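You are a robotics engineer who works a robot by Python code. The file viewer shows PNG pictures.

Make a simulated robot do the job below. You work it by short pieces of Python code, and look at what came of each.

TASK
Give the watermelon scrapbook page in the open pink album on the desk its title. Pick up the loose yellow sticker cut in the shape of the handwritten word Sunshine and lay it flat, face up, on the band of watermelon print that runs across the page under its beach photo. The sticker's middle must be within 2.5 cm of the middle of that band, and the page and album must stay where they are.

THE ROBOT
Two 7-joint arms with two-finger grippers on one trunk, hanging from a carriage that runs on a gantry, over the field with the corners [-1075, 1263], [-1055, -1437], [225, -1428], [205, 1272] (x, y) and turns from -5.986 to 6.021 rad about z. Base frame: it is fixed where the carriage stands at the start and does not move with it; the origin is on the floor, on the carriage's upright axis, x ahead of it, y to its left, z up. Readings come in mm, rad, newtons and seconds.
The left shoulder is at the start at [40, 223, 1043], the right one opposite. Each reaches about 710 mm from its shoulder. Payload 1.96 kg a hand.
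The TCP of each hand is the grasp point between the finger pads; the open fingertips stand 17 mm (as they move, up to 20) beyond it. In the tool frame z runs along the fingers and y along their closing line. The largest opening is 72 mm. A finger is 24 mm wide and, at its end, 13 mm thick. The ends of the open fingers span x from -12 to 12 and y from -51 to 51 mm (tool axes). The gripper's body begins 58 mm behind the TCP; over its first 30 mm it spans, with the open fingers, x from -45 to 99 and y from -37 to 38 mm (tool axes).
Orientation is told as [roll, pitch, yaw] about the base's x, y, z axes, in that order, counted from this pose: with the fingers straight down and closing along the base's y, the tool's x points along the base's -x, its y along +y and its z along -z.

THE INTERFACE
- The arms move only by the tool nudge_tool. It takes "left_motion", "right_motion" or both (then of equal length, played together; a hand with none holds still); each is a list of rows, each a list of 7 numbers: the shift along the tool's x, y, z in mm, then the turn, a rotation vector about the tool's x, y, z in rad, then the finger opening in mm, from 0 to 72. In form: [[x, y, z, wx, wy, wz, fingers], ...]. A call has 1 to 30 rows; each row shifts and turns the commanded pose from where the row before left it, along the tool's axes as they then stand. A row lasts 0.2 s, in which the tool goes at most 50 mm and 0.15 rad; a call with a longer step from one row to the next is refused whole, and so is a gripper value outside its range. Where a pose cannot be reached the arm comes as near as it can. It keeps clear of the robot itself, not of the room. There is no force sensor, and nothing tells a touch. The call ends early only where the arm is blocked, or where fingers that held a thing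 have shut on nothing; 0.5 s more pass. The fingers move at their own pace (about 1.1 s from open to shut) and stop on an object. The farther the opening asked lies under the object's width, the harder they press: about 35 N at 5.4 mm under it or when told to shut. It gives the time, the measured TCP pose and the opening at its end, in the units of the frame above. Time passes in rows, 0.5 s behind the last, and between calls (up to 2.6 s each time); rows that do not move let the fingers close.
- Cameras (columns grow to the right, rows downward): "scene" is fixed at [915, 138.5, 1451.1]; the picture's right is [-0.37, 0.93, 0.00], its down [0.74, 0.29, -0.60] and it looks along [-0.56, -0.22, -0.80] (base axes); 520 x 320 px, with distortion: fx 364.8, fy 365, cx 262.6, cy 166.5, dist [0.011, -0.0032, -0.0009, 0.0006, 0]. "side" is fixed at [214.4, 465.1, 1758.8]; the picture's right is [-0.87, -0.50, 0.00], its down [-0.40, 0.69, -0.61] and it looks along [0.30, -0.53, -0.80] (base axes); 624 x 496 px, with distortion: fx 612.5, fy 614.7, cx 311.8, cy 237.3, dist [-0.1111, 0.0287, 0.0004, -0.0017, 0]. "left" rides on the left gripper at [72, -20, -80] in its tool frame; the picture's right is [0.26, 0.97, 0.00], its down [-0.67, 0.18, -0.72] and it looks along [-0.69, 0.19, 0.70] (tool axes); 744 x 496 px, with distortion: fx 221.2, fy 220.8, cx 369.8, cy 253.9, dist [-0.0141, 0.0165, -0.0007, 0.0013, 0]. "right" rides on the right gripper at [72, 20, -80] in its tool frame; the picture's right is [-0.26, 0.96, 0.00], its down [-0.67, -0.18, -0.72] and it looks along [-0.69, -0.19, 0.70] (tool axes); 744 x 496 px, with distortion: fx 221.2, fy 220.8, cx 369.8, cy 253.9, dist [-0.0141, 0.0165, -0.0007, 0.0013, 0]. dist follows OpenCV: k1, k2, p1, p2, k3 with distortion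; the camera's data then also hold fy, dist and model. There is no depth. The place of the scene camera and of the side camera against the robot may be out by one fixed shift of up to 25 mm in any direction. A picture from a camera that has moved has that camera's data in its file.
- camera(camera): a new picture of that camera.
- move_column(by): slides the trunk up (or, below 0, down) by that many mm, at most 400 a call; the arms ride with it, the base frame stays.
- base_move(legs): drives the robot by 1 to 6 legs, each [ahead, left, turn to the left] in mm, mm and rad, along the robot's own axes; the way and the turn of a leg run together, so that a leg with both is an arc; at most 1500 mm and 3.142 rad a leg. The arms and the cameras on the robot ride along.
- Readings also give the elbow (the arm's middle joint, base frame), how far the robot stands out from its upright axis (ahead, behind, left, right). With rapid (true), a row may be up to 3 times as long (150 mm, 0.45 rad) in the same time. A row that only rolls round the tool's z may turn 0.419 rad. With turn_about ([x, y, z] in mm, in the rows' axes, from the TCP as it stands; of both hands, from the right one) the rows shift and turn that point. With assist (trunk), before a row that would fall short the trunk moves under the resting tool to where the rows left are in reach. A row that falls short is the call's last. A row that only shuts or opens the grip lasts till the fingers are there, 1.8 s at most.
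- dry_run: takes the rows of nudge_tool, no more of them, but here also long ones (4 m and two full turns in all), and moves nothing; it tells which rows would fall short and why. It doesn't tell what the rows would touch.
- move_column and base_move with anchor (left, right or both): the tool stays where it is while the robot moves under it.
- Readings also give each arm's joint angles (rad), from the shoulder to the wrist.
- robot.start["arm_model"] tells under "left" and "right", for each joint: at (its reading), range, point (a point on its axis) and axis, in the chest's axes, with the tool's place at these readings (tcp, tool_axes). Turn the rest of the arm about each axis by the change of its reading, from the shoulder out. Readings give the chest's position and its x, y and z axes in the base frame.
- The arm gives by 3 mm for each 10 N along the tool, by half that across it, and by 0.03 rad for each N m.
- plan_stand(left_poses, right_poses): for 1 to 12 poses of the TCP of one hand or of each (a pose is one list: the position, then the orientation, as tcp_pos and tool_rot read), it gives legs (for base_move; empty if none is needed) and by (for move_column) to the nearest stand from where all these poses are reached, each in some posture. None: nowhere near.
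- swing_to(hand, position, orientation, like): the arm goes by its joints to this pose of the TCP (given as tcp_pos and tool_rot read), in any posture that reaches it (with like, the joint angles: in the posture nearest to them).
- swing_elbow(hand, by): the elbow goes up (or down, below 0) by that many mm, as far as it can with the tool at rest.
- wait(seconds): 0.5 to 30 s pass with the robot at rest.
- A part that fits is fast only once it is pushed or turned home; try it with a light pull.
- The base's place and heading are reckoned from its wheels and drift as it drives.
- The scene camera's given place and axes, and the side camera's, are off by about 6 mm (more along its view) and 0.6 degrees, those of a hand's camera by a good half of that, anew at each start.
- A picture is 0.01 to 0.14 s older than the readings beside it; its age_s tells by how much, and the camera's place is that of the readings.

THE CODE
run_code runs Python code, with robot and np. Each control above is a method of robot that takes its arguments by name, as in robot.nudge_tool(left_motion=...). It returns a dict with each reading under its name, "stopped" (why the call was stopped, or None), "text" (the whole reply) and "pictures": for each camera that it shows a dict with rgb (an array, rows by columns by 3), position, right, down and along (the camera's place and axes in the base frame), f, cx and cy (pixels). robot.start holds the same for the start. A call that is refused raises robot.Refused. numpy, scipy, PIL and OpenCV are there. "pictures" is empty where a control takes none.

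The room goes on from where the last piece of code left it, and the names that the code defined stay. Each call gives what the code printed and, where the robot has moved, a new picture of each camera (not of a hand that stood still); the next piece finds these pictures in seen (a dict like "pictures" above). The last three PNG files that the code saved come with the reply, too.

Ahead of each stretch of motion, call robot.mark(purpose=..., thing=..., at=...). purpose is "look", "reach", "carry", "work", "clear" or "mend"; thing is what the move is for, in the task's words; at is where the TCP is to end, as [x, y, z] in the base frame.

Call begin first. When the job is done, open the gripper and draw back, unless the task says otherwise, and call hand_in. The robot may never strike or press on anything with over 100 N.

Request:
begin()

```text
The code runs in /workdir/runs/start0.
time_s: 0.0
left_tcp_pos: [348.3, 120.3, 1009.2]
left_tool_rot: [-0.001, 0.0, 0.001]
left_grip_width: 72.1
left_joint angles: [2.918, 0.052, 0.469, 1.904, 0.295, -1.04, 0.195]
left_elbow: [122.9, 224.4, 1293.9]
right_tcp_pos: [430.8, -290.2, 972.8]
right_tool_rot: [0.001, 0.001, 0.0]
right_grip_width: 72.3
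right_joint angles: [2.662, 0.091, -0.127, 1.611, 0.042, -1.042, -0.192]
right_elbow: [184.9, -251.2, 1257.4]
trunk travel left (down, up): [-446.0, 394.0]
robot x, y, heading: [1.4, 0.9, -0.001]
stands out: [476.0, 94.0, 285.0, 341.0]
chest position: [1.3, -0.3, 1043.2]
chest axes: [[1.0, 0.0, 0.0], [0.0, 1.0, 0.0], [0.0, 0.0, 1.0]]
at 0 s; pictures: scene, right, left, side
```

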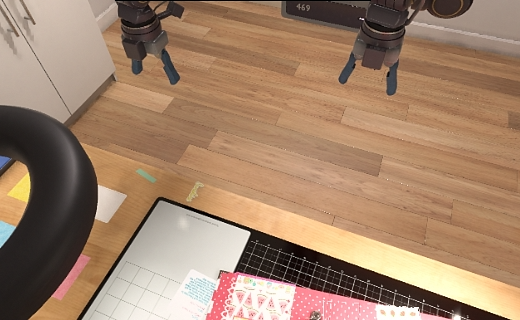

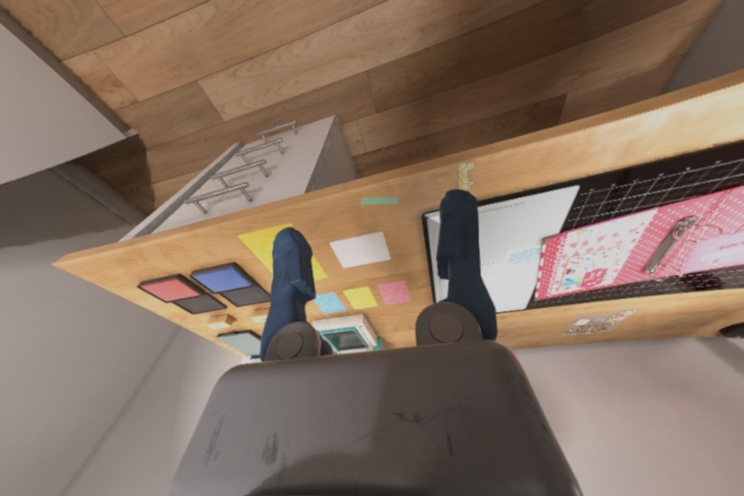

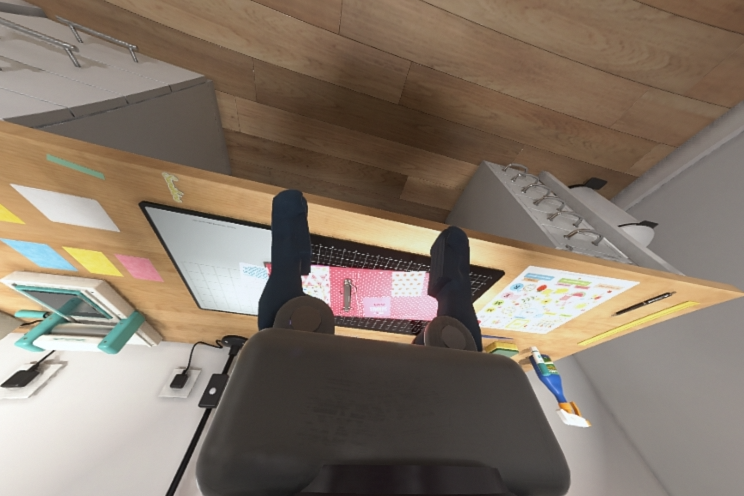

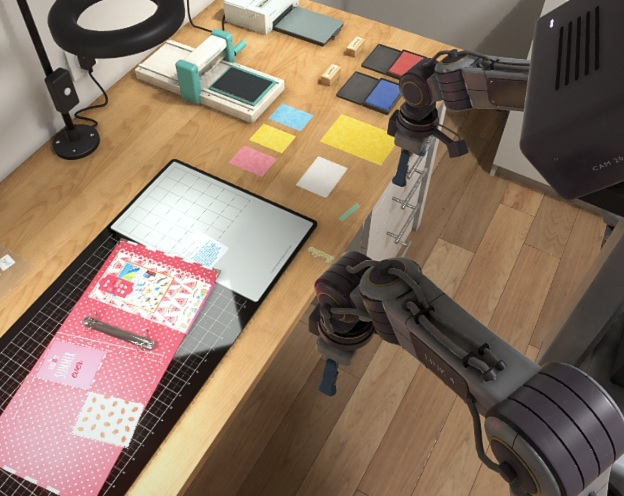

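```python
from PIL import Image
import cv2
P=robot.start['pictures']
for k,v in P.items():
    print(k,{a:b for a,b in v.items() if a!='rgb'})
def crop(p,box,s,name):
    im=Image.fromarray(np.asarray(p['rgb']).astype(np.uint8)).crop(box)
    im=im.resize((im.width*s,im.height*s),Image.BICUBIC); im.save(name)
crop(P['side'],(60,190,380,400),4,'a.png')
crop(P['scene'],(120,150,340,320),5,'b.png')
crop(P['right'],(400,130,744,330),4,'c.png')
print(robot.start['arm_model'])
```

```text
scene {'position': array([ 915. ,  138.5, 1451.1]), 'right': array([-0.3675,  0.93  ,  0.    ]), 'down': array([ 0.7446,  0.2942, -0.5992]), 'along': array([-0.5573, -0.2202, -0.8006]), 'f': 364.8, 'cx': 262.6, 'cy': 166.5, 'fy': 365.0, 'dist': array([ 0.011 , -0.0032, -0.0009,  0.0006,  0.    ]), 'model': 'radial', 'age_s': 0.042}
right {'position': array([ 360. , -270.1, 1054.3]), 'right': array([ 2.626e-01,  9.649e-01, -7.000e-04]), 'down': array([ 0.6735, -0.1828,  0.7162]), 'along': array([ 0.691 , -0.1886, -0.6979]), 'f': 221.2, 'cx': 369.8, 'cy': 253.9, 'fy': 220.8, 'dist': array([-0.0141,  0.0165, -0.0007,  0.0013,  0.    ]), 'model': 'radial', 'age_s': 0.025}
left {'position': array([ 275.2,   99.6, 1089.9]), 'right': array([-0.2614,  0.9653,  0.001 ]), 'down': array([0.6739, 0.1818, 0.7161]), 'along': array([ 0.691,  0.188, -0.698]), 'f': 221.2, 'cx': 369.8, 'cy': 253.9, 'fy': 220.8, 'dist': array([-0.0141,  0.0165, -0.0007,  0.0013,  0.    ]), 'model': 'radial', 'age_s': 0.036}
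side {'position': array([ 214.4,  465.1, 1758.8]), 'right': array([-0.8666, -0.4989,  0.    ]), 'down': array([-0.3966,  0.689 , -0.6066]), 'along': array([ 0.3027, -0.5257, -0.795 ]), 'f': 612.5, 'cx': 311.8, 'cy': 237.3, 'fy': 614.7, 'dist': array([-0.1111,  0.0287,  0.0004, -0.0017,  0.    ]), 'model': 'radial', 'age_s': 0.021}
{'left': {'at': [2.91732, 0.05323, 0.46984, 1.90468, 0.29461, -1.04039, 0.19478], 'range': [[-1.15192, 2.96706], [-0.40143, 2.56563], [-2.56563, 2.56563], [0.03491, 2.51327], [-1.46608, 1.46608], [-2.00713, 2.00713], [-3.00197, 3.00197]], 'point': [[40.0, 157.9, 0.0], [40.0, 222.7, 0.0], [57.4, 226.8, 76.1], [122.2, 224.0, 248.9], [289.7, 130.6, 174.0], [348.4, 119.0, 138.9], [348.4, 119.0, 83.9]], 'axis': [[0.0, -1.0, 0.0], [-0.975, 0.0, 0.2224], [-0.2221, -0.0532, -0.9736], [0.4309, 0.8903, -0.1469], [0.4964, -0.0979, 0.8625], [-0.1936, -0.9811, 0.0], [0.0001, 0.0, 1.0]], 'slides': [False, False, False, False, False, False, False], 'tcp': [348.4, 119.0, -34.1], 'tool_axes': [[-1.0, 0.0, 0.0001], [0.0, 1.0, 0.0], [-0.0001, 0.0, -1.0]]}, 'right': {'at': [2.66128, 0.09128, -0.12758, 1.61164, 0.04259, -1.04161, -0.19199], 'range': [[-1.15192, 2.96706], [-0.40143, 2.56563], [-2.56563, 2.56563], [0.03491, 2.51327], [-1.46608, 1.46608], [-2.00713, 2.00713], [-3.00197, 3.00197]], 'point': [[40.0, -157.9, 0.0], [40.0, -222.7, 0.0], [76.0, -229.8, 69.1], [184.2, -250.0, 217.1], [372.3, -277.7, 138.2], [431.1, -289.2, 103.2], [431.1, -289.2, 48.2]], 'axis': [[0.0, -1.0, 0.0], [0.8868, 0.0, -0.4621], [0.4602, -0.0912, 0.8831], [0.1547, 0.9877, 0.0214], [-0.4955, 0.0963, -0.8632], [-0.1909, -0.9816, 0.0], [0.0, 0.0, -1.0]], 'slides': [False, False, False, False, False, False, False], 'tcp': [431.1, -289.2, -69.8], 'tool_axes': [[-1.0, 0.0001, 0.0], [0.0001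, 1.0, 0.0], [0.0, 0.0, -1.0]]}}
at 0 s; pictures: a.png, b.png, c.png
```

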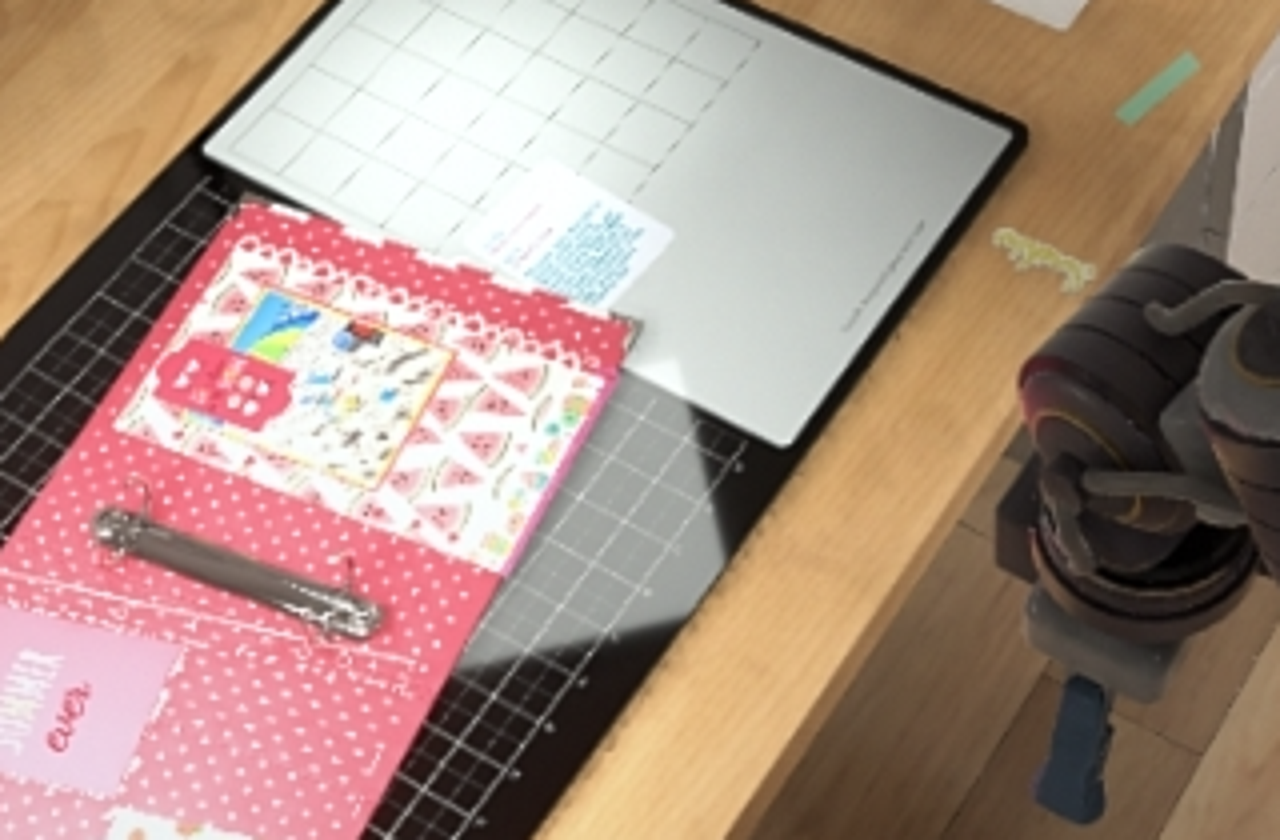

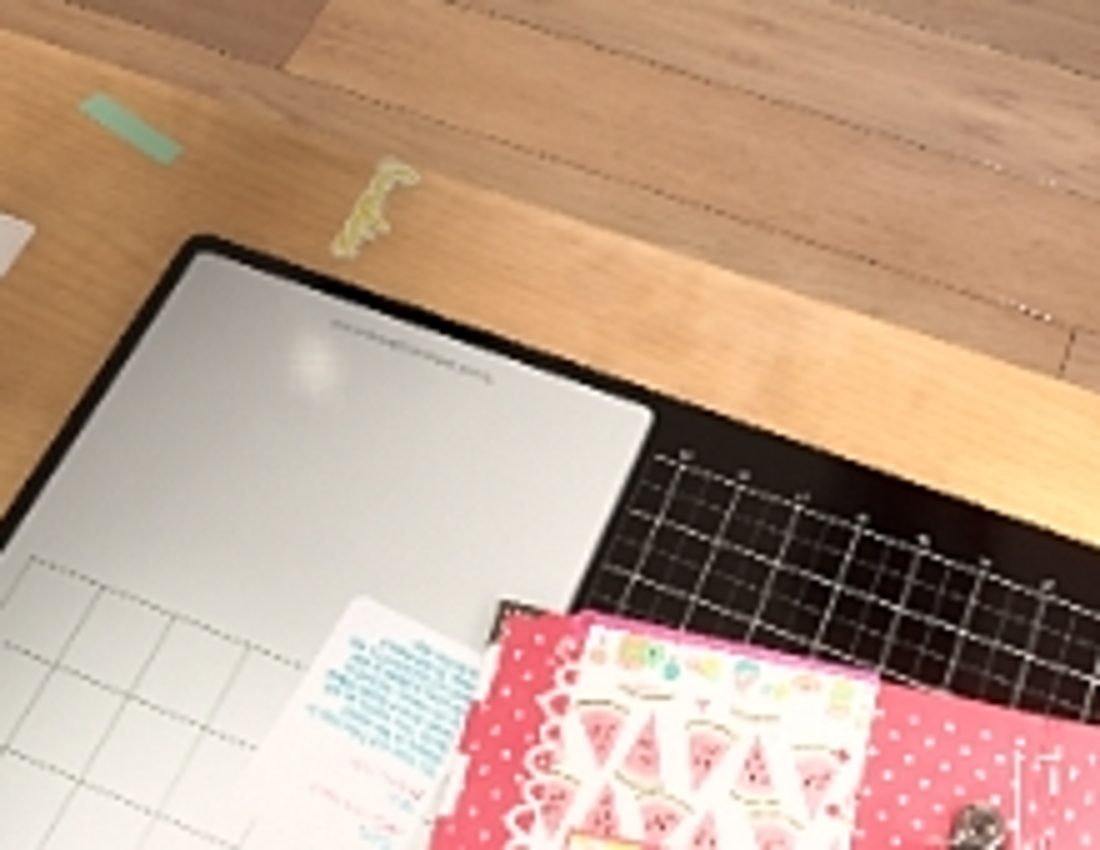

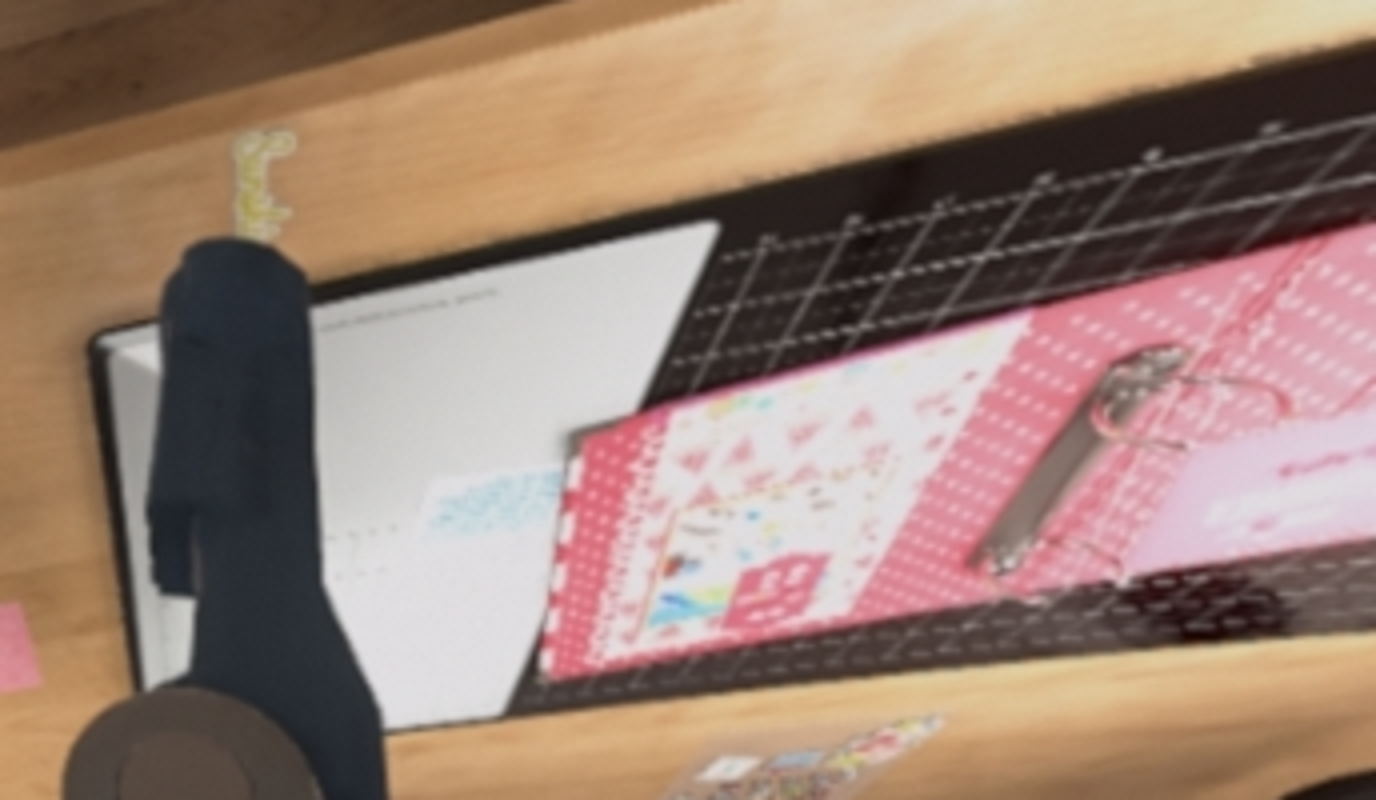

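```python
def Kof(p): return np.array([[p['f'],0,p['cx']],[0,p.get('fy',p['f']),p['cy']],[0,0,1.]])
def Rof(p):
    M=np.array([p['right'],p['down'],p['along']],float).T
    u,s,vt=np.linalg.svd(M); return u@vt
def ray(p,uv):
    n=cv2.undistortPoints(np.array([[uv]],float),Kof(p),np.array(p['dist'],float))[0,0]
    d=Rof(p)@np.array([n[0],n[1],1]); return np.array(p['position'],float),d/np.linalg.norm(d)
def onz(p,uv,z):
    o,d=ray(p,uv); return o+d*(z-o[2])/d[2]
def proj(p,X):
    X=np.atleast_2d(np.array(X,float)); c=(X-np.array(p['position']))@Rof(p)
    return cv2.projectPoints(c,np.zeros(3),np.zeros(3),Kof(p),np.array(p['dist'],float))[0][:,0]
def tri(obs):
    A=np.zeros((3,3));b=np.zeros(3);rs=[ray(p,uv) for p,uv in obs]
    for o,d in rs:
        M=np.eye(3)-np.outer(d,d);A+=M;b+=M@o
    X=np.linalg.solve(A,b)
    return X,[round(float(np.linalg.norm(np.cross(X-o,d))),1) for o,d in rs]
def ortho(p,z,x0,x1,y0,y1,s):
    # picture: up=+x, left=+y
    xs=np.arange(x1,x0,-1/s); ys=np.arange(y1,y0,-1/s)
    Y,X=np.meshgrid(ys,xs)
    uv=proj(p,np.c_[X.ravel(),Y.ravel(),np.full(X.size,z)]).reshape(*X.shape,2).astype(np.float32)
    return cv2.remap(np.asarray(p['rgb']).astype(np.uint8),uv[...,0],uv[...,1],cv2.INTER_CUBIC)
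np.set_printoptions(precision=2,suppress=True)
crop(P['left'],(20,130,300,330),5,'a.png')
crop(P['side'],(280,190,380,280),10,'b.png')
crop(P['right'],(340,140,600,260),5,'c.png')
```

```text
at 0 s; pictures: a.png, b.png, c.png
```

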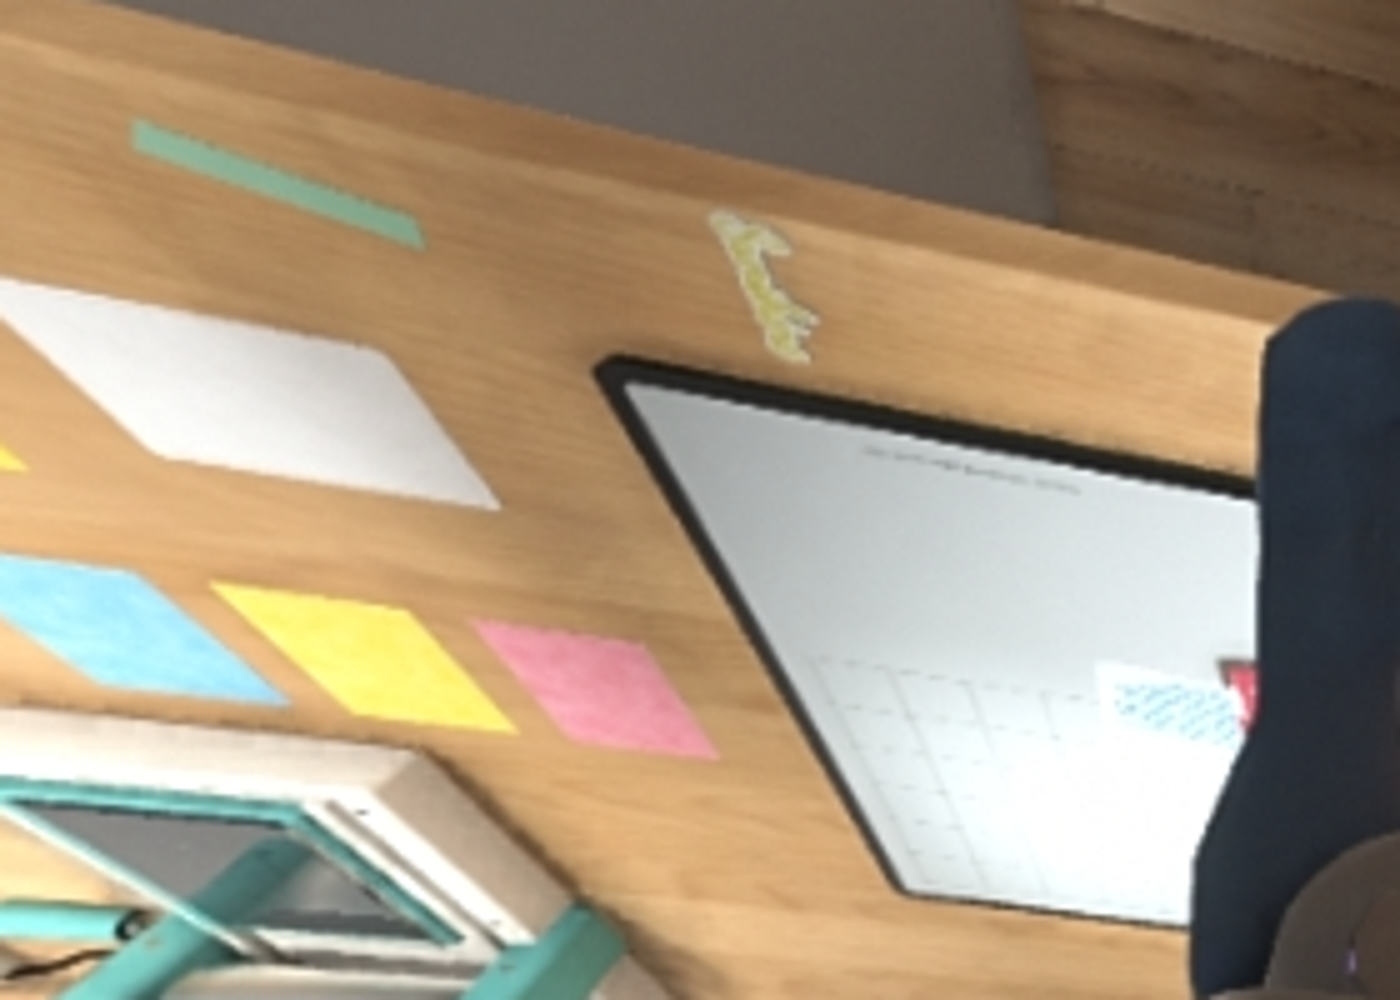

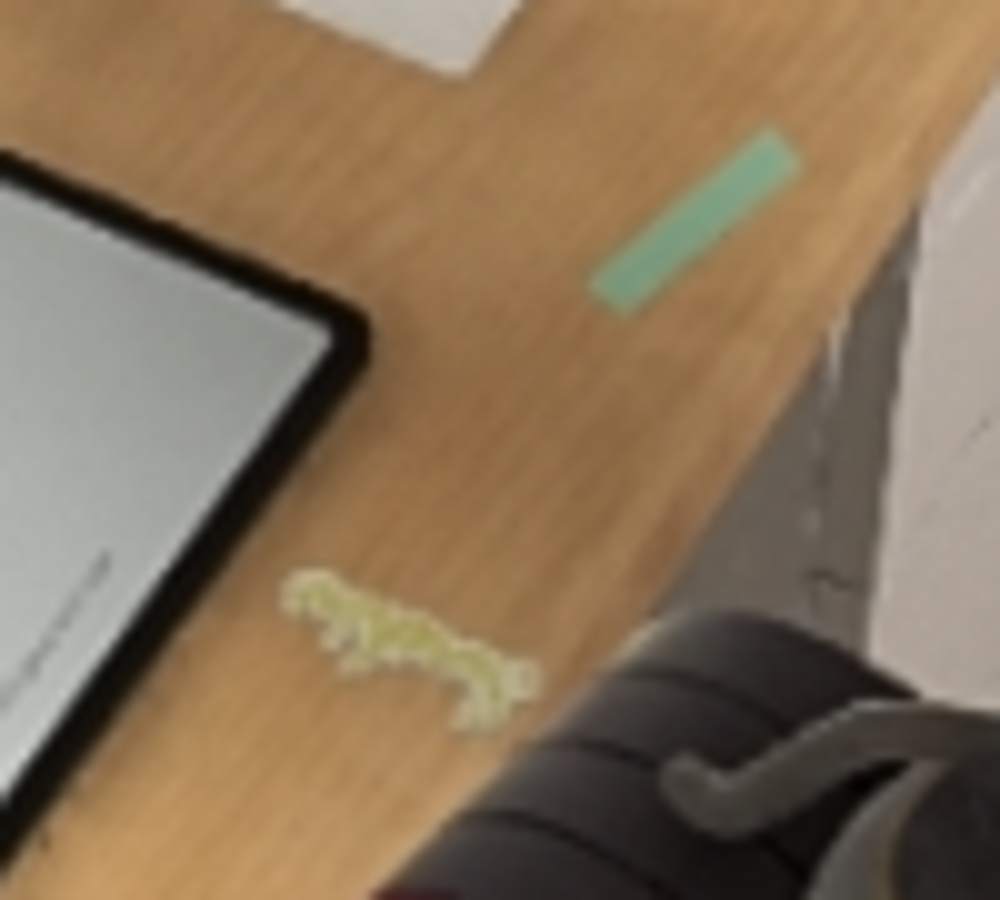

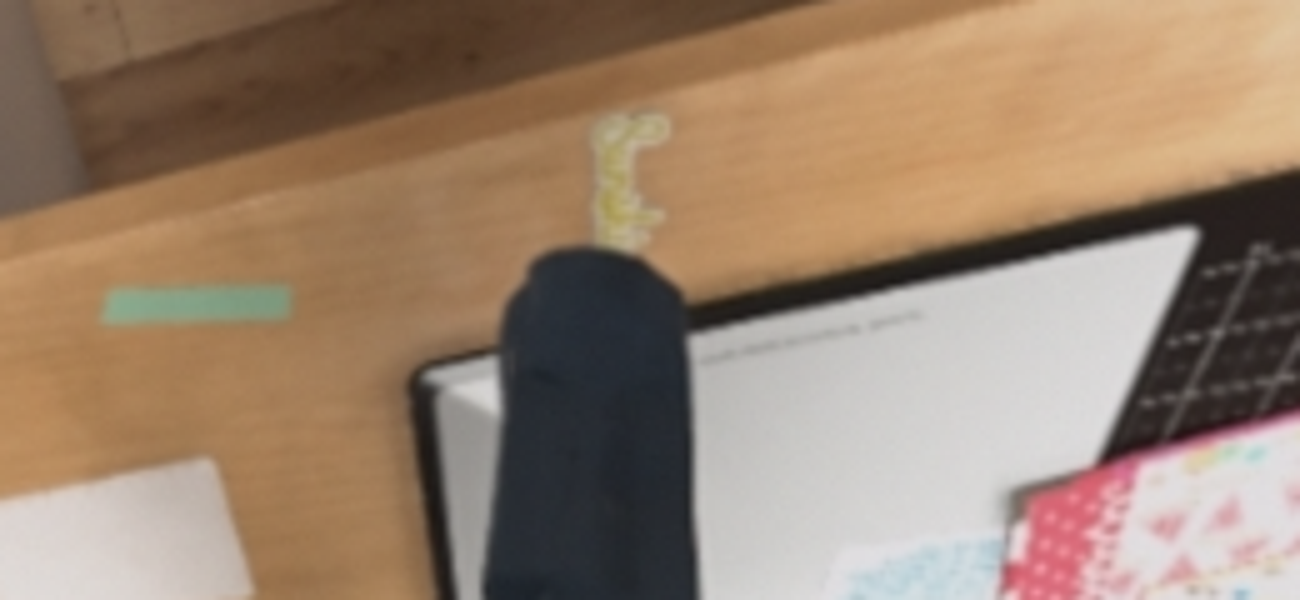

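```python
def cp(o,s,u,v): return (o[0]+u/s-0.5,o[1]+v/s-0.5)
L=lambda u,v:(P['left'],cp((20,130),5,u,v))
R=lambda u,v:(P['right'],cp((340,140),5,u,v))
S=lambda u,v:(P['side'],cp((280,190),10,u,v))
C=lambda u,v:(P['scene'],cp((120,150),5,u,v))
pts={'g near,+y':[L(415,217),R(292,285),S(625,315),C(183,148)],
'g far,+y':[L(426,248),R(290,319),S(588,287),C(166,165)],
'g near,-y':[L(136,118),R(112,288),S(805,163),C(98,91)],
'g far,-y':[L(133,152),R(101,324),S(772,126),C(78,109)],
'white near +y':[L(385,351),R(213,457),S(463,80),C(36,226)],
'pad corner':[L(624,384),R(419,374),S(335,328),C(196,250)],
'S top':[L(792,252),R(668,128),S(468,728),C(419,178)],
}
for k,o in pts.items():
    print(k,'hands',*tri(o[:2]),'fixed',*tri(o[2:]),'all',*tri(o))
```

```text
g near,+y hands [ 554.22 -276.81  739.89] [0.9, 0.9] fixed [ 560.16 -263.29  763.16] [1.3, 1.3] all [ 555.38 -274.7   744.78] [4.9, 3.3, 10.6, 4.7]
g far,+y hands [ 566.14 -279.67  740.15] [1.2, 1.2] fixed [ 570.69 -266.24  762.43] [1.0, 1.0] all [ 566.63 -277.29  745.06] [4.6, 2.9, 9.7, 4.6]
g near,-y hands [ 541.26 -333.18  738.47] [0.6, 0.6] fixed [ 546.43 -318.21  763.27] [0.7, 0.7] all [ 541.5  -330.13  745.09] [4.9, 3.5, 10.4, 4.5]
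g far,-y hands [ 553.07 -340.37  739.44] [0.3, 0.3] fixed [ 557.62 -323.36  761.99] [0.5, 0.5] all [ 553.18 -336.27  744.82] [3.7, 4.1, 9.9, 4.7]
white near +y hands [ 618.38 -317.51  738.47] [1.1, 1.1] fixed [ 620.75 -301.86  763.75] [0.7, 0.7] all [ 617.68 -314.59  744.41] [4.8, 3.1, 10.2, 5.1]
pad corner hands [ 603.5  -240.19  741.43] [2.9, 2.9] fixed [ 608.33 -225.53  769.62] [1.3, 1.3] all [ 604.16 -238.27  747.21] [1.9, 7.4, 12.2, 5.9]
S top hands [ 531.43 -164.05  742.63] [0.0, 0.0] fixed [ 536.65 -153.87  765.68] [1.4, 1.4] all [ 532.03 -162.68  748.01] [3.8, 4.0, 10.0, 5.1]
at 0 s; pictures: none, as the robot has not moved
```

```python
sh=np.array([4.7,14.5,23.5])
def fix(p):
    q=dict(p);q['position']=np.array(p['position'])-sh;return q
def grid(im,x0,x1,y0,y1,s,st=20):
    im=im.copy()
    for x in range(int(np.ceil(x0/st)*st),int(x1),st):
        r=int((x1-x)*s); cv2.line(im,(0,r),(8,r),(0,0,255),1); cv2.putText(im,str(x),(10,r+4),0,0.4,(0,0,255),1)
        for y in range(int(np.ceil(y0/st)*st),int(y1),st):
            cv2.circle(im,(int((y1-y)*s),r),1,(0,0,255),-1)
    for y in range(int(np.ceil(y0/st)*st),int(y1),st):
        c=int((y1-y)*s); cv2.line(im,(c,0),(c,8),(0,0,255),1); cv2.putText(im,str(y),(c-15,20),0,0.4,(0,0,255),1)
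    return im
bx=(500,620,-230,-130,5)
Image.fromarray(np.vstack([np.hstack([grid(ortho(p,740,*bx),*bx) for p in pp]) for pp in [(P['left'],P['right']),(fix(P['side']),fix(P['scene']))]])).save('a.png')
bx=(640,920,-130,90,3)
Image.fromarray(np.hstack([grid(ortho(p,750,*bx),*bx) for p in (fix(P['side']),fix(P['scene']))])).save('b.png')
Image.fromarray(np.hstack([grid(ortho(p,750,*bx),*bx) for p in (P['left'],P['right'])])).save('c.png')
```

```text
at 0 s; pictures: a.png, b.png, c.png
```

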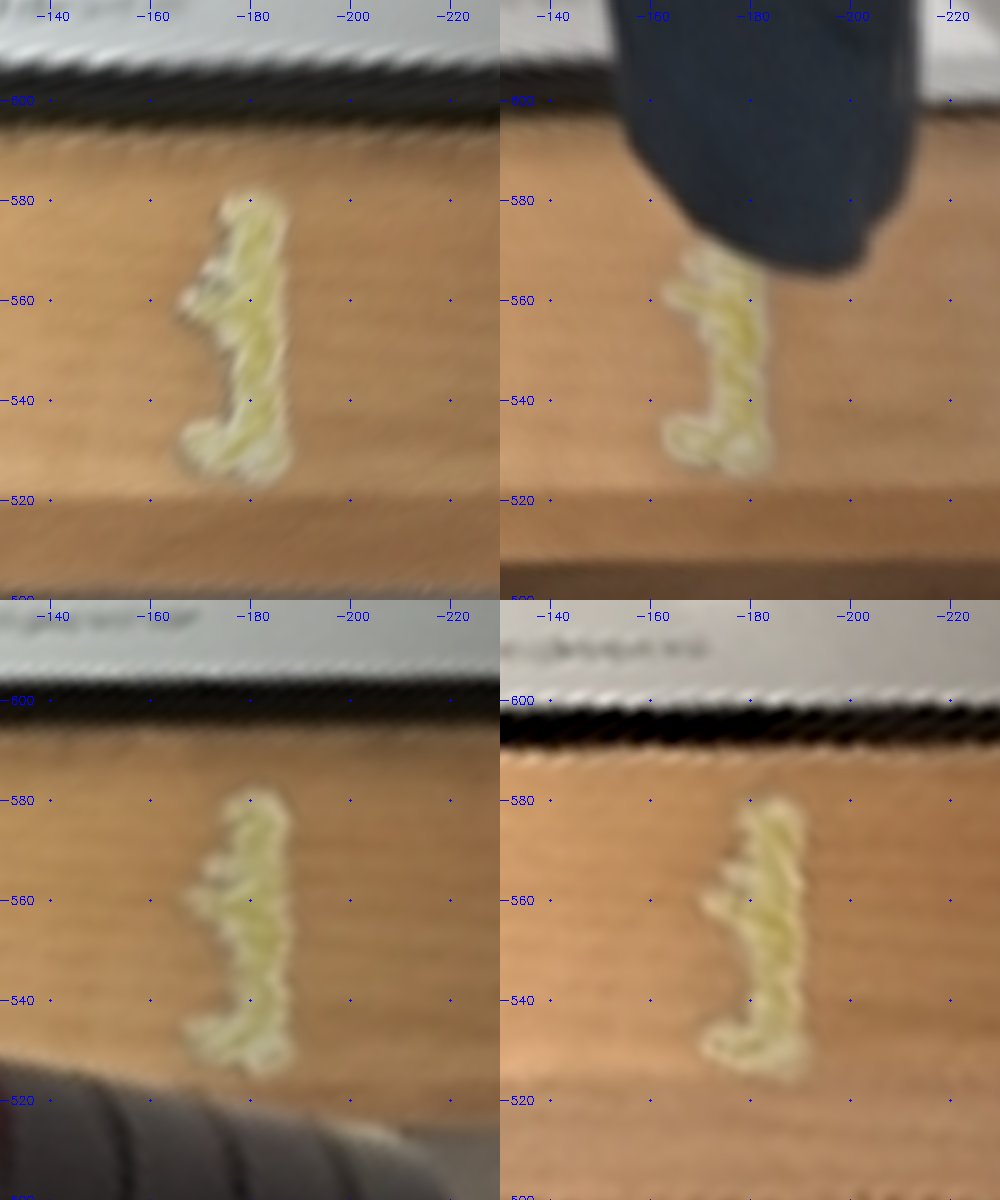

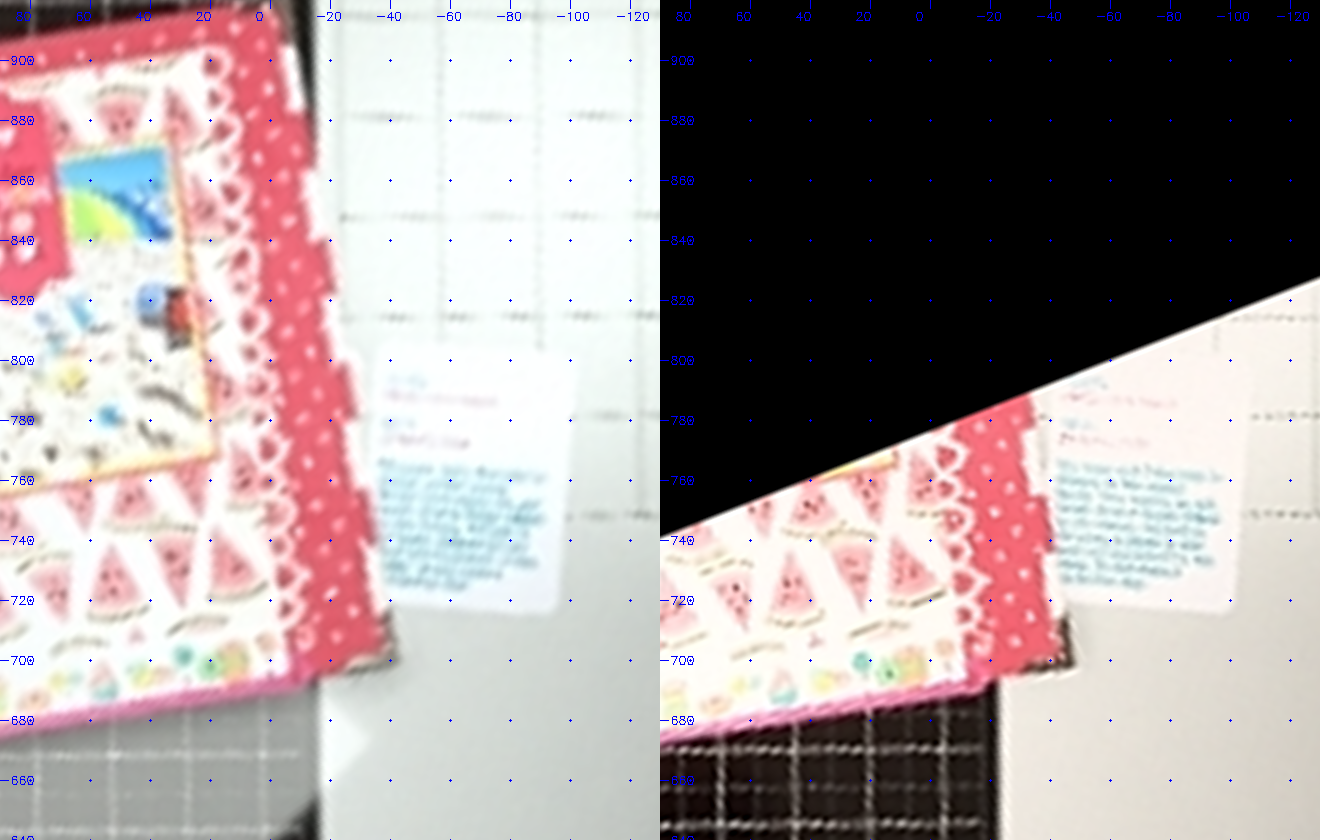

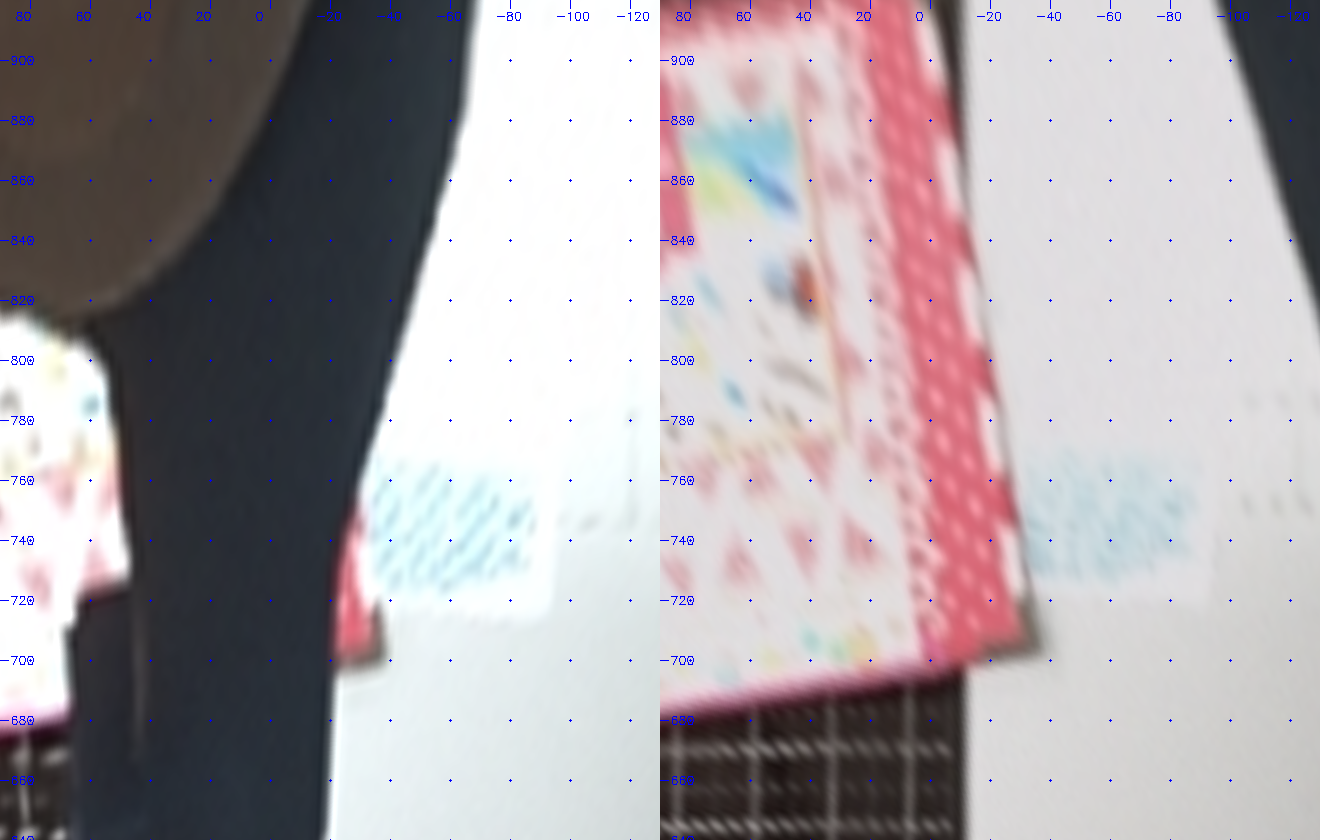

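```python
bx=(640,920,-60,220,3)
Image.fromarray(np.hstack([grid(ortho(p,750,*bx),*bx) for p in (fix(P['side']),fix(P['scene']))])).save('b.png')
for z in (1100,1150,1200,1250):
    print(z,[onz(fix(P['side']),uv,z) for uv in [(186,15),(50,22),(115,55)]],[onz(fix(P['scene']),uv,z) for uv in [(98,195),(10,107),(60,290)]])
print(robot.plan_stand(right_poses=[[553,-177,757,0,0,0],[553,-177,830,0,0,0],[728,62,770,0,0,-1.41],[728,62,860,0,0,-1.41]]))
print(robot.plan_stand(left_poses=[[553,-177,757,0,0,0],[553,-177,830,0,0,0],[728,62,770,0,0,-1.41],[728,62,860,0,0,-1.41]]))
crop(P['scene'],(320,0,440,110),9,'a.png')
crop(P['scene'],(100,0,220,110),9,'c.png')
```

```text
1100 [array([ 910.09, -300.3 , 1100.  ]), array([1124.25, -162.23, 1100.  ]), array([ 944.  , -142.63, 1100.  ])] [array([ 781.39, -114.27, 1100.  ]), array([ 712.74, -299.43, 1100.  ]), array([ 876.94,  -83.77, 1100.  ])]
1150 [array([ 854.97, -241.2 , 1150.  ]), array([1052.27, -113.99, 1150.  ]), array([ 886.21,  -95.94, 1150.  ])] [array([ 801.06,  -77.9 , 1150.  ]), array([ 742.89, -234.81, 1150.  ]), array([ 882.03,  -52.06, 1150.  ])]
1200 [array([ 799.85, -182.1 , 1200.  ]), array([ 980.29,  -65.76, 1200.  ]), array([ 828.42,  -49.25, 1200.  ])] [array([ 820.74,  -41.54, 1200.  ]), array([ 773.05, -170.18, 1200.  ]), array([ 887.12,  -20.35, 1200.  ])]
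1250 [array([ 744.72, -123.  , 1250.  ]), array([ 908.32,  -17.53, 1250.  ]), array([ 770.63,   -2.56, 1250.  ])] [array([ 840.41,   -5.17, 1250.  ]), array([ 803.2 , -105.55, 1250.  ]), array([ 892.21,   11.36, 1250.  ])]
{'stopped': None, 'text': 'legs: [[210.8, 73.8, 0.0], [0.0, 0.0, 0.524]]\nby: 0.0', 'legs': [[210.8, 73.8, 0.0], [0.0, 0.0, 0.524]], 'by': 0.0, 'pictures': {}}
{'stopped': None, 'text': 'legs: [[211.9, -76.2, 0.0], [0.0, 0.0, -0.262]]\nby: 0.0', 'legs': [[211.9, -76.2, 0.0], [0.0, 0.0, -0.262]], 'by': 0.0, 'pictures': {}}
at 0 s; pictures: scene, side, b.png, a.png, c.png
```

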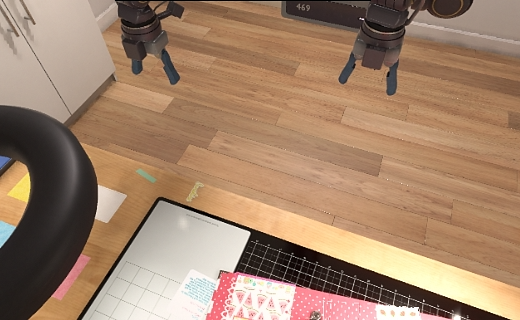

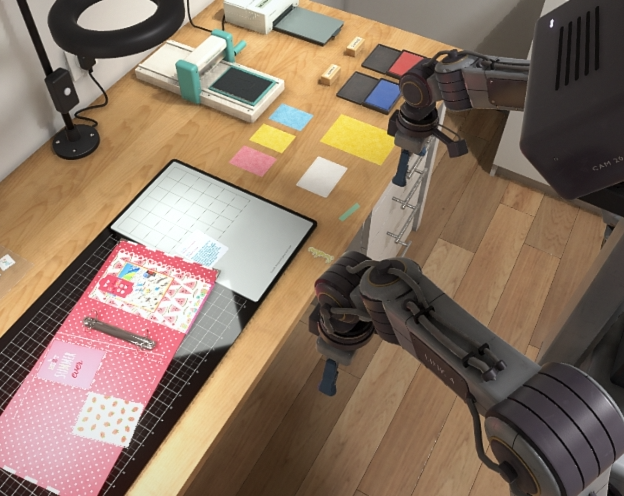

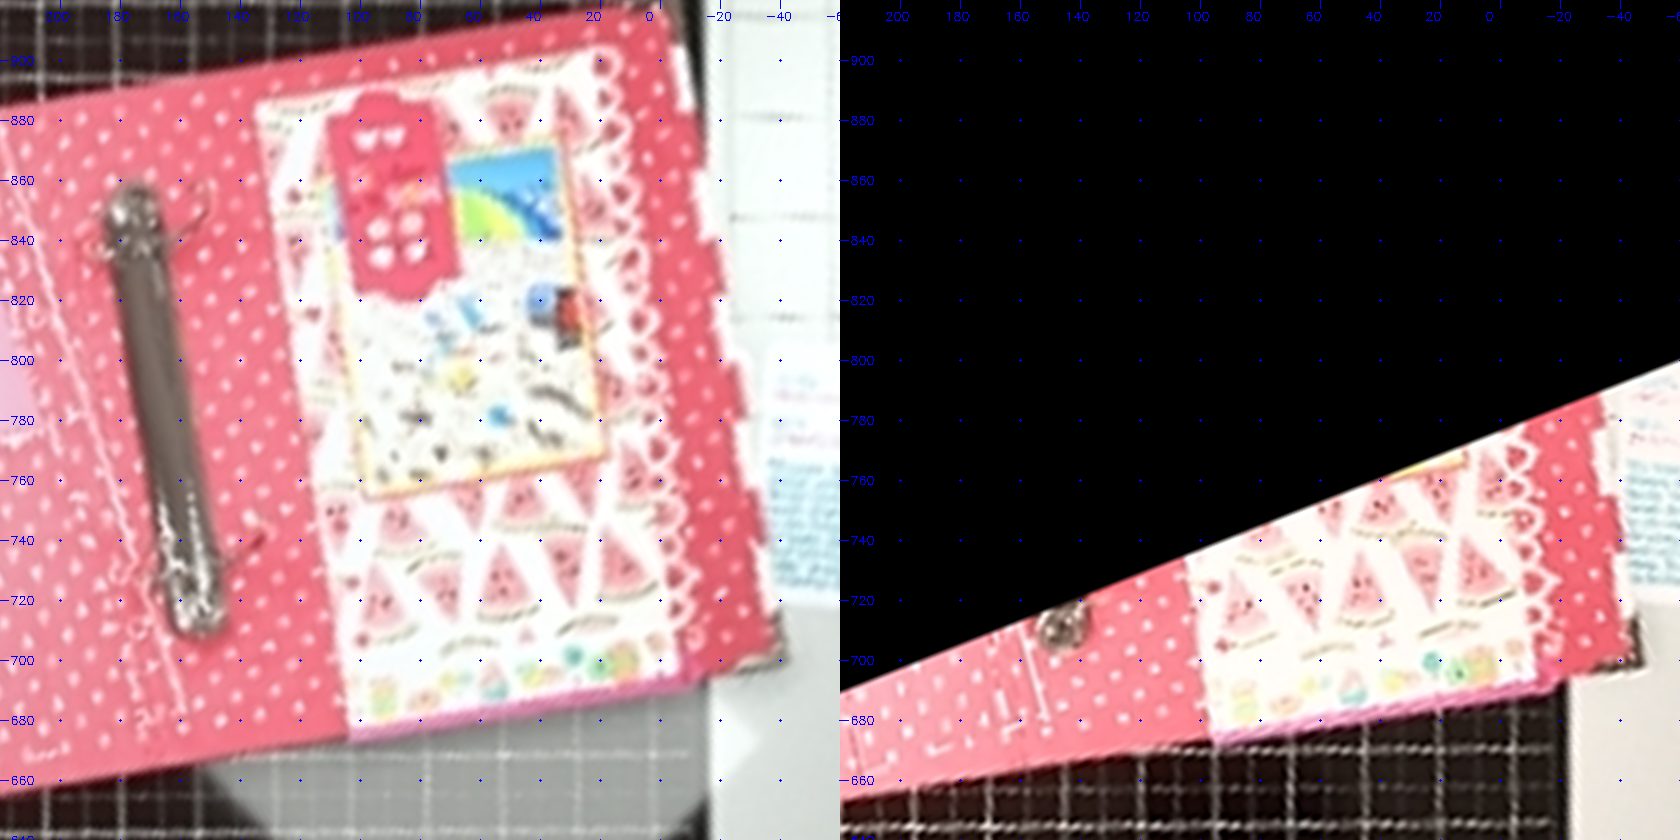

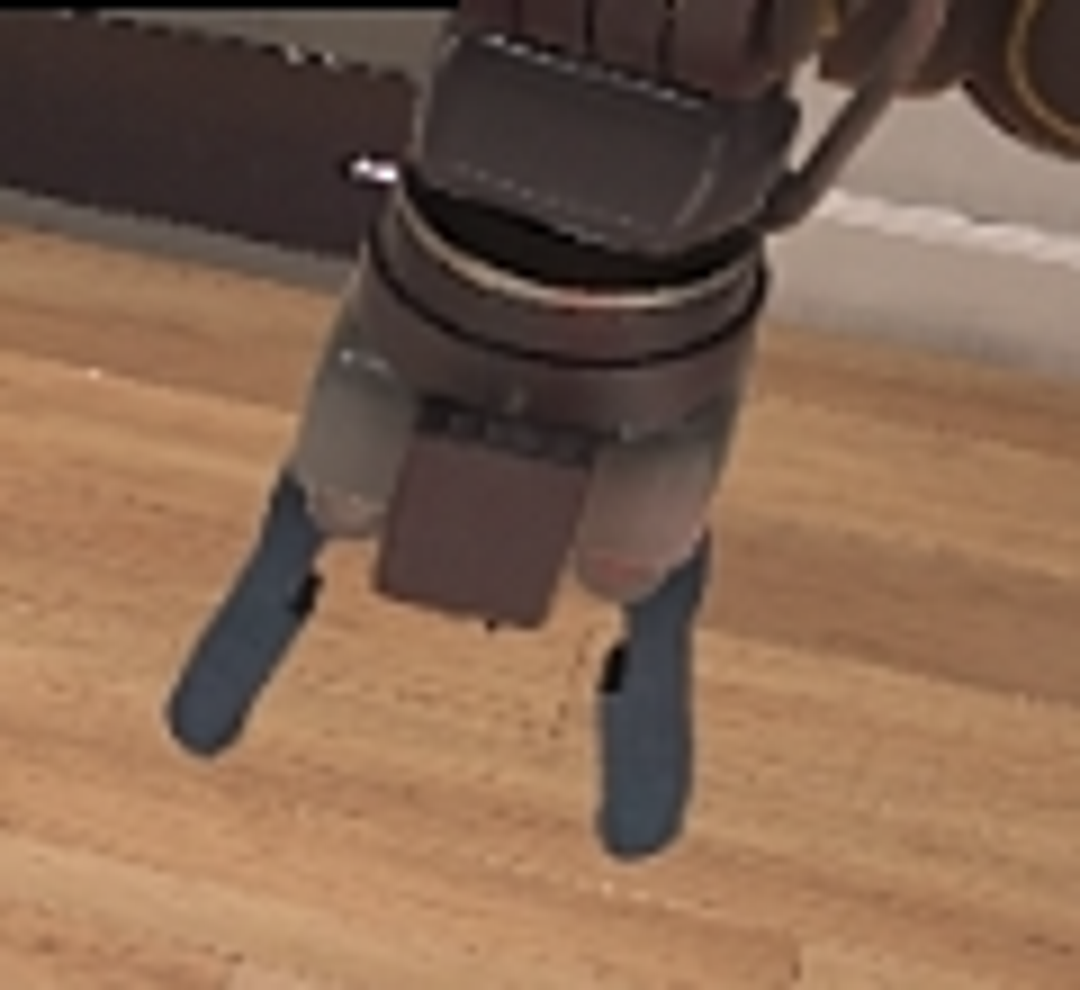

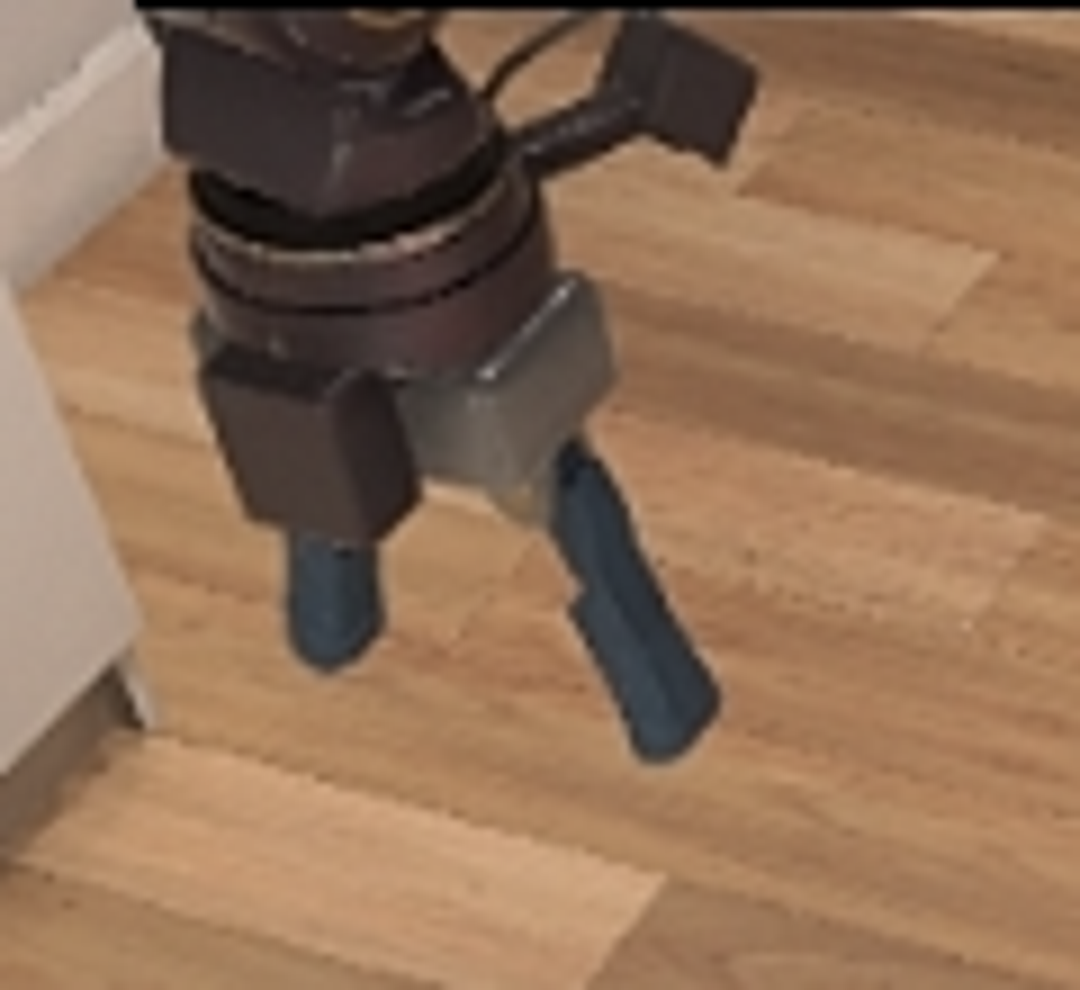

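```python
from scipy.spatial.transform import Rotation as Ro
from scipy.optimize import least_squares
AM=robot.start['arm_model']
R0=np.diag([-1.,1,-1])
def Rt(rpy): return Ro.from_euler('xyz',rpy).as_matrix()@R0
def fk(h,q):
    m=AM[h];Rm=np.eye(3);t=np.zeros(3);pts=[]
    for i in range(7):
        a=np.array(m['axis'][i]);a/=np.linalg.norm(a);p=np.array(m['point'][i])
        pts.append(Rm@p+t)
        r=Ro.from_rotvec(a*(q[i]-m['at'][i])).as_matrix()
        t=t+Rm@(p-r@p);Rm=Rm@r
    return Rm@np.array(m['tcp'])+t,Rm@np.array(m['tool_axes']).T,pts
def ik(h,pos,Rg,q0=None):
    m=AM[h];q0=np.array(m['at'] if q0 is None else q0);lo,hi=np.array(m['range']).T
    def f(q):
        p,r,_=fk(h,q);return np.r_[p-pos,200*Ro.from_matrix(r@Rg.T).as_rotvec(),1*(q-q0)]
    s=least_squares(f,np.clip(q0,lo+1e-3,hi-1e-3),bounds=(lo,hi));return s.x,np.linalg.norm(s.fun[:6])
for b in [(205,-200,1043),(205,-240,1043),(205,-290,1043)]:
    for pos,yaw in [((553,-177,830),0),((553,-177,759),0),((732,55,800),-1.41),((732,55,770),-1.41)]:
        print(b,pos,*ik('left',np.array(pos)-b,Rt([0,0,yaw])))
crop(P['left'],(240,170,500,350),5,'a.png')
crop(P['right'],(240,170,520,370),5,'b.png')
print(robot.start.keys())
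```

```text
(205, -200, 1043) (553, -177, 830) [ 2.41 -0.25  0.59  1.83  0.27 -0.56  0.46] 0.00412200917502297
(205, -200, 1043) (553, -177, 759) [ 2.19 -0.32  0.52  1.75  0.27 -0.41  0.44] 0.00539489789968799
(205, -200, 1043) (732, 55, 800) [ 1.94  0.02 -0.17  1.01 -0.25 -0.92 -1.29] 0.016386228379791094
(205, -200, 1043) (732, 55, 770) [ 1.86  0.02 -0.17  0.96 -0.24 -0.89 -1.29] 0.018014937209386715
(205, -240, 1043) (553, -177, 830) [ 2.44 -0.16  0.53  1.93  0.25 -0.51  0.38] 0.004507267050179252
(205, -240, 1043) (553, -177, 759) [ 2.21 -0.22  0.46  1.85  0.26 -0.35  0.36] 0.005897145393799388
(205, -240, 1043) (732, 55, 800) [ 1.92  0.1  -0.21  0.96 -0.28 -0.94 -1.35] 0.017605814674629974
(205, -240, 1043) (732, 55, 770) [ 1.83  0.1  -0.2   0.91 -0.27 -0.91 -1.35] 0.019595914063378062
(205, -290, 1043) (553, -177, 830) [ 2.47 -0.05  0.42  2.03  0.25 -0.46  0.26] 0.005087214520428732
(205, -290, 1043) (553, -177, 759) [ 2.23 -0.1   0.37  1.95  0.24 -0.29  0.24] 0.0066245850748889055
(205, -290, 1043) (732, 55, 800) [ 1.87  0.21 -0.24  0.85 -0.31 -1.   -1.41] 0.02202650490993233
(205, -290, 1043) (732, 55, 770) [ 1.78  0.21 -0.22  0.79 -0.3  -0.97 -1.41] 0.02553453192988499
dict_keys(['stopped', 'text', 'time_s', 'left_tcp_pos', 'left_tool_rot', 'left_grip_width', 'left_joint angles', 'left_elbow', 'right_tcp_pos', 'right_tool_rot', 'right_grip_width', 'right_joint angles', 'right_elbow', 'trunk travel left (down, up)', 'robot x, y, heading', 'stands out', 'chest position', 'chest axes', 'pictures', 'arm_model'])
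at 0 s; pictures: a.png, b.png
```

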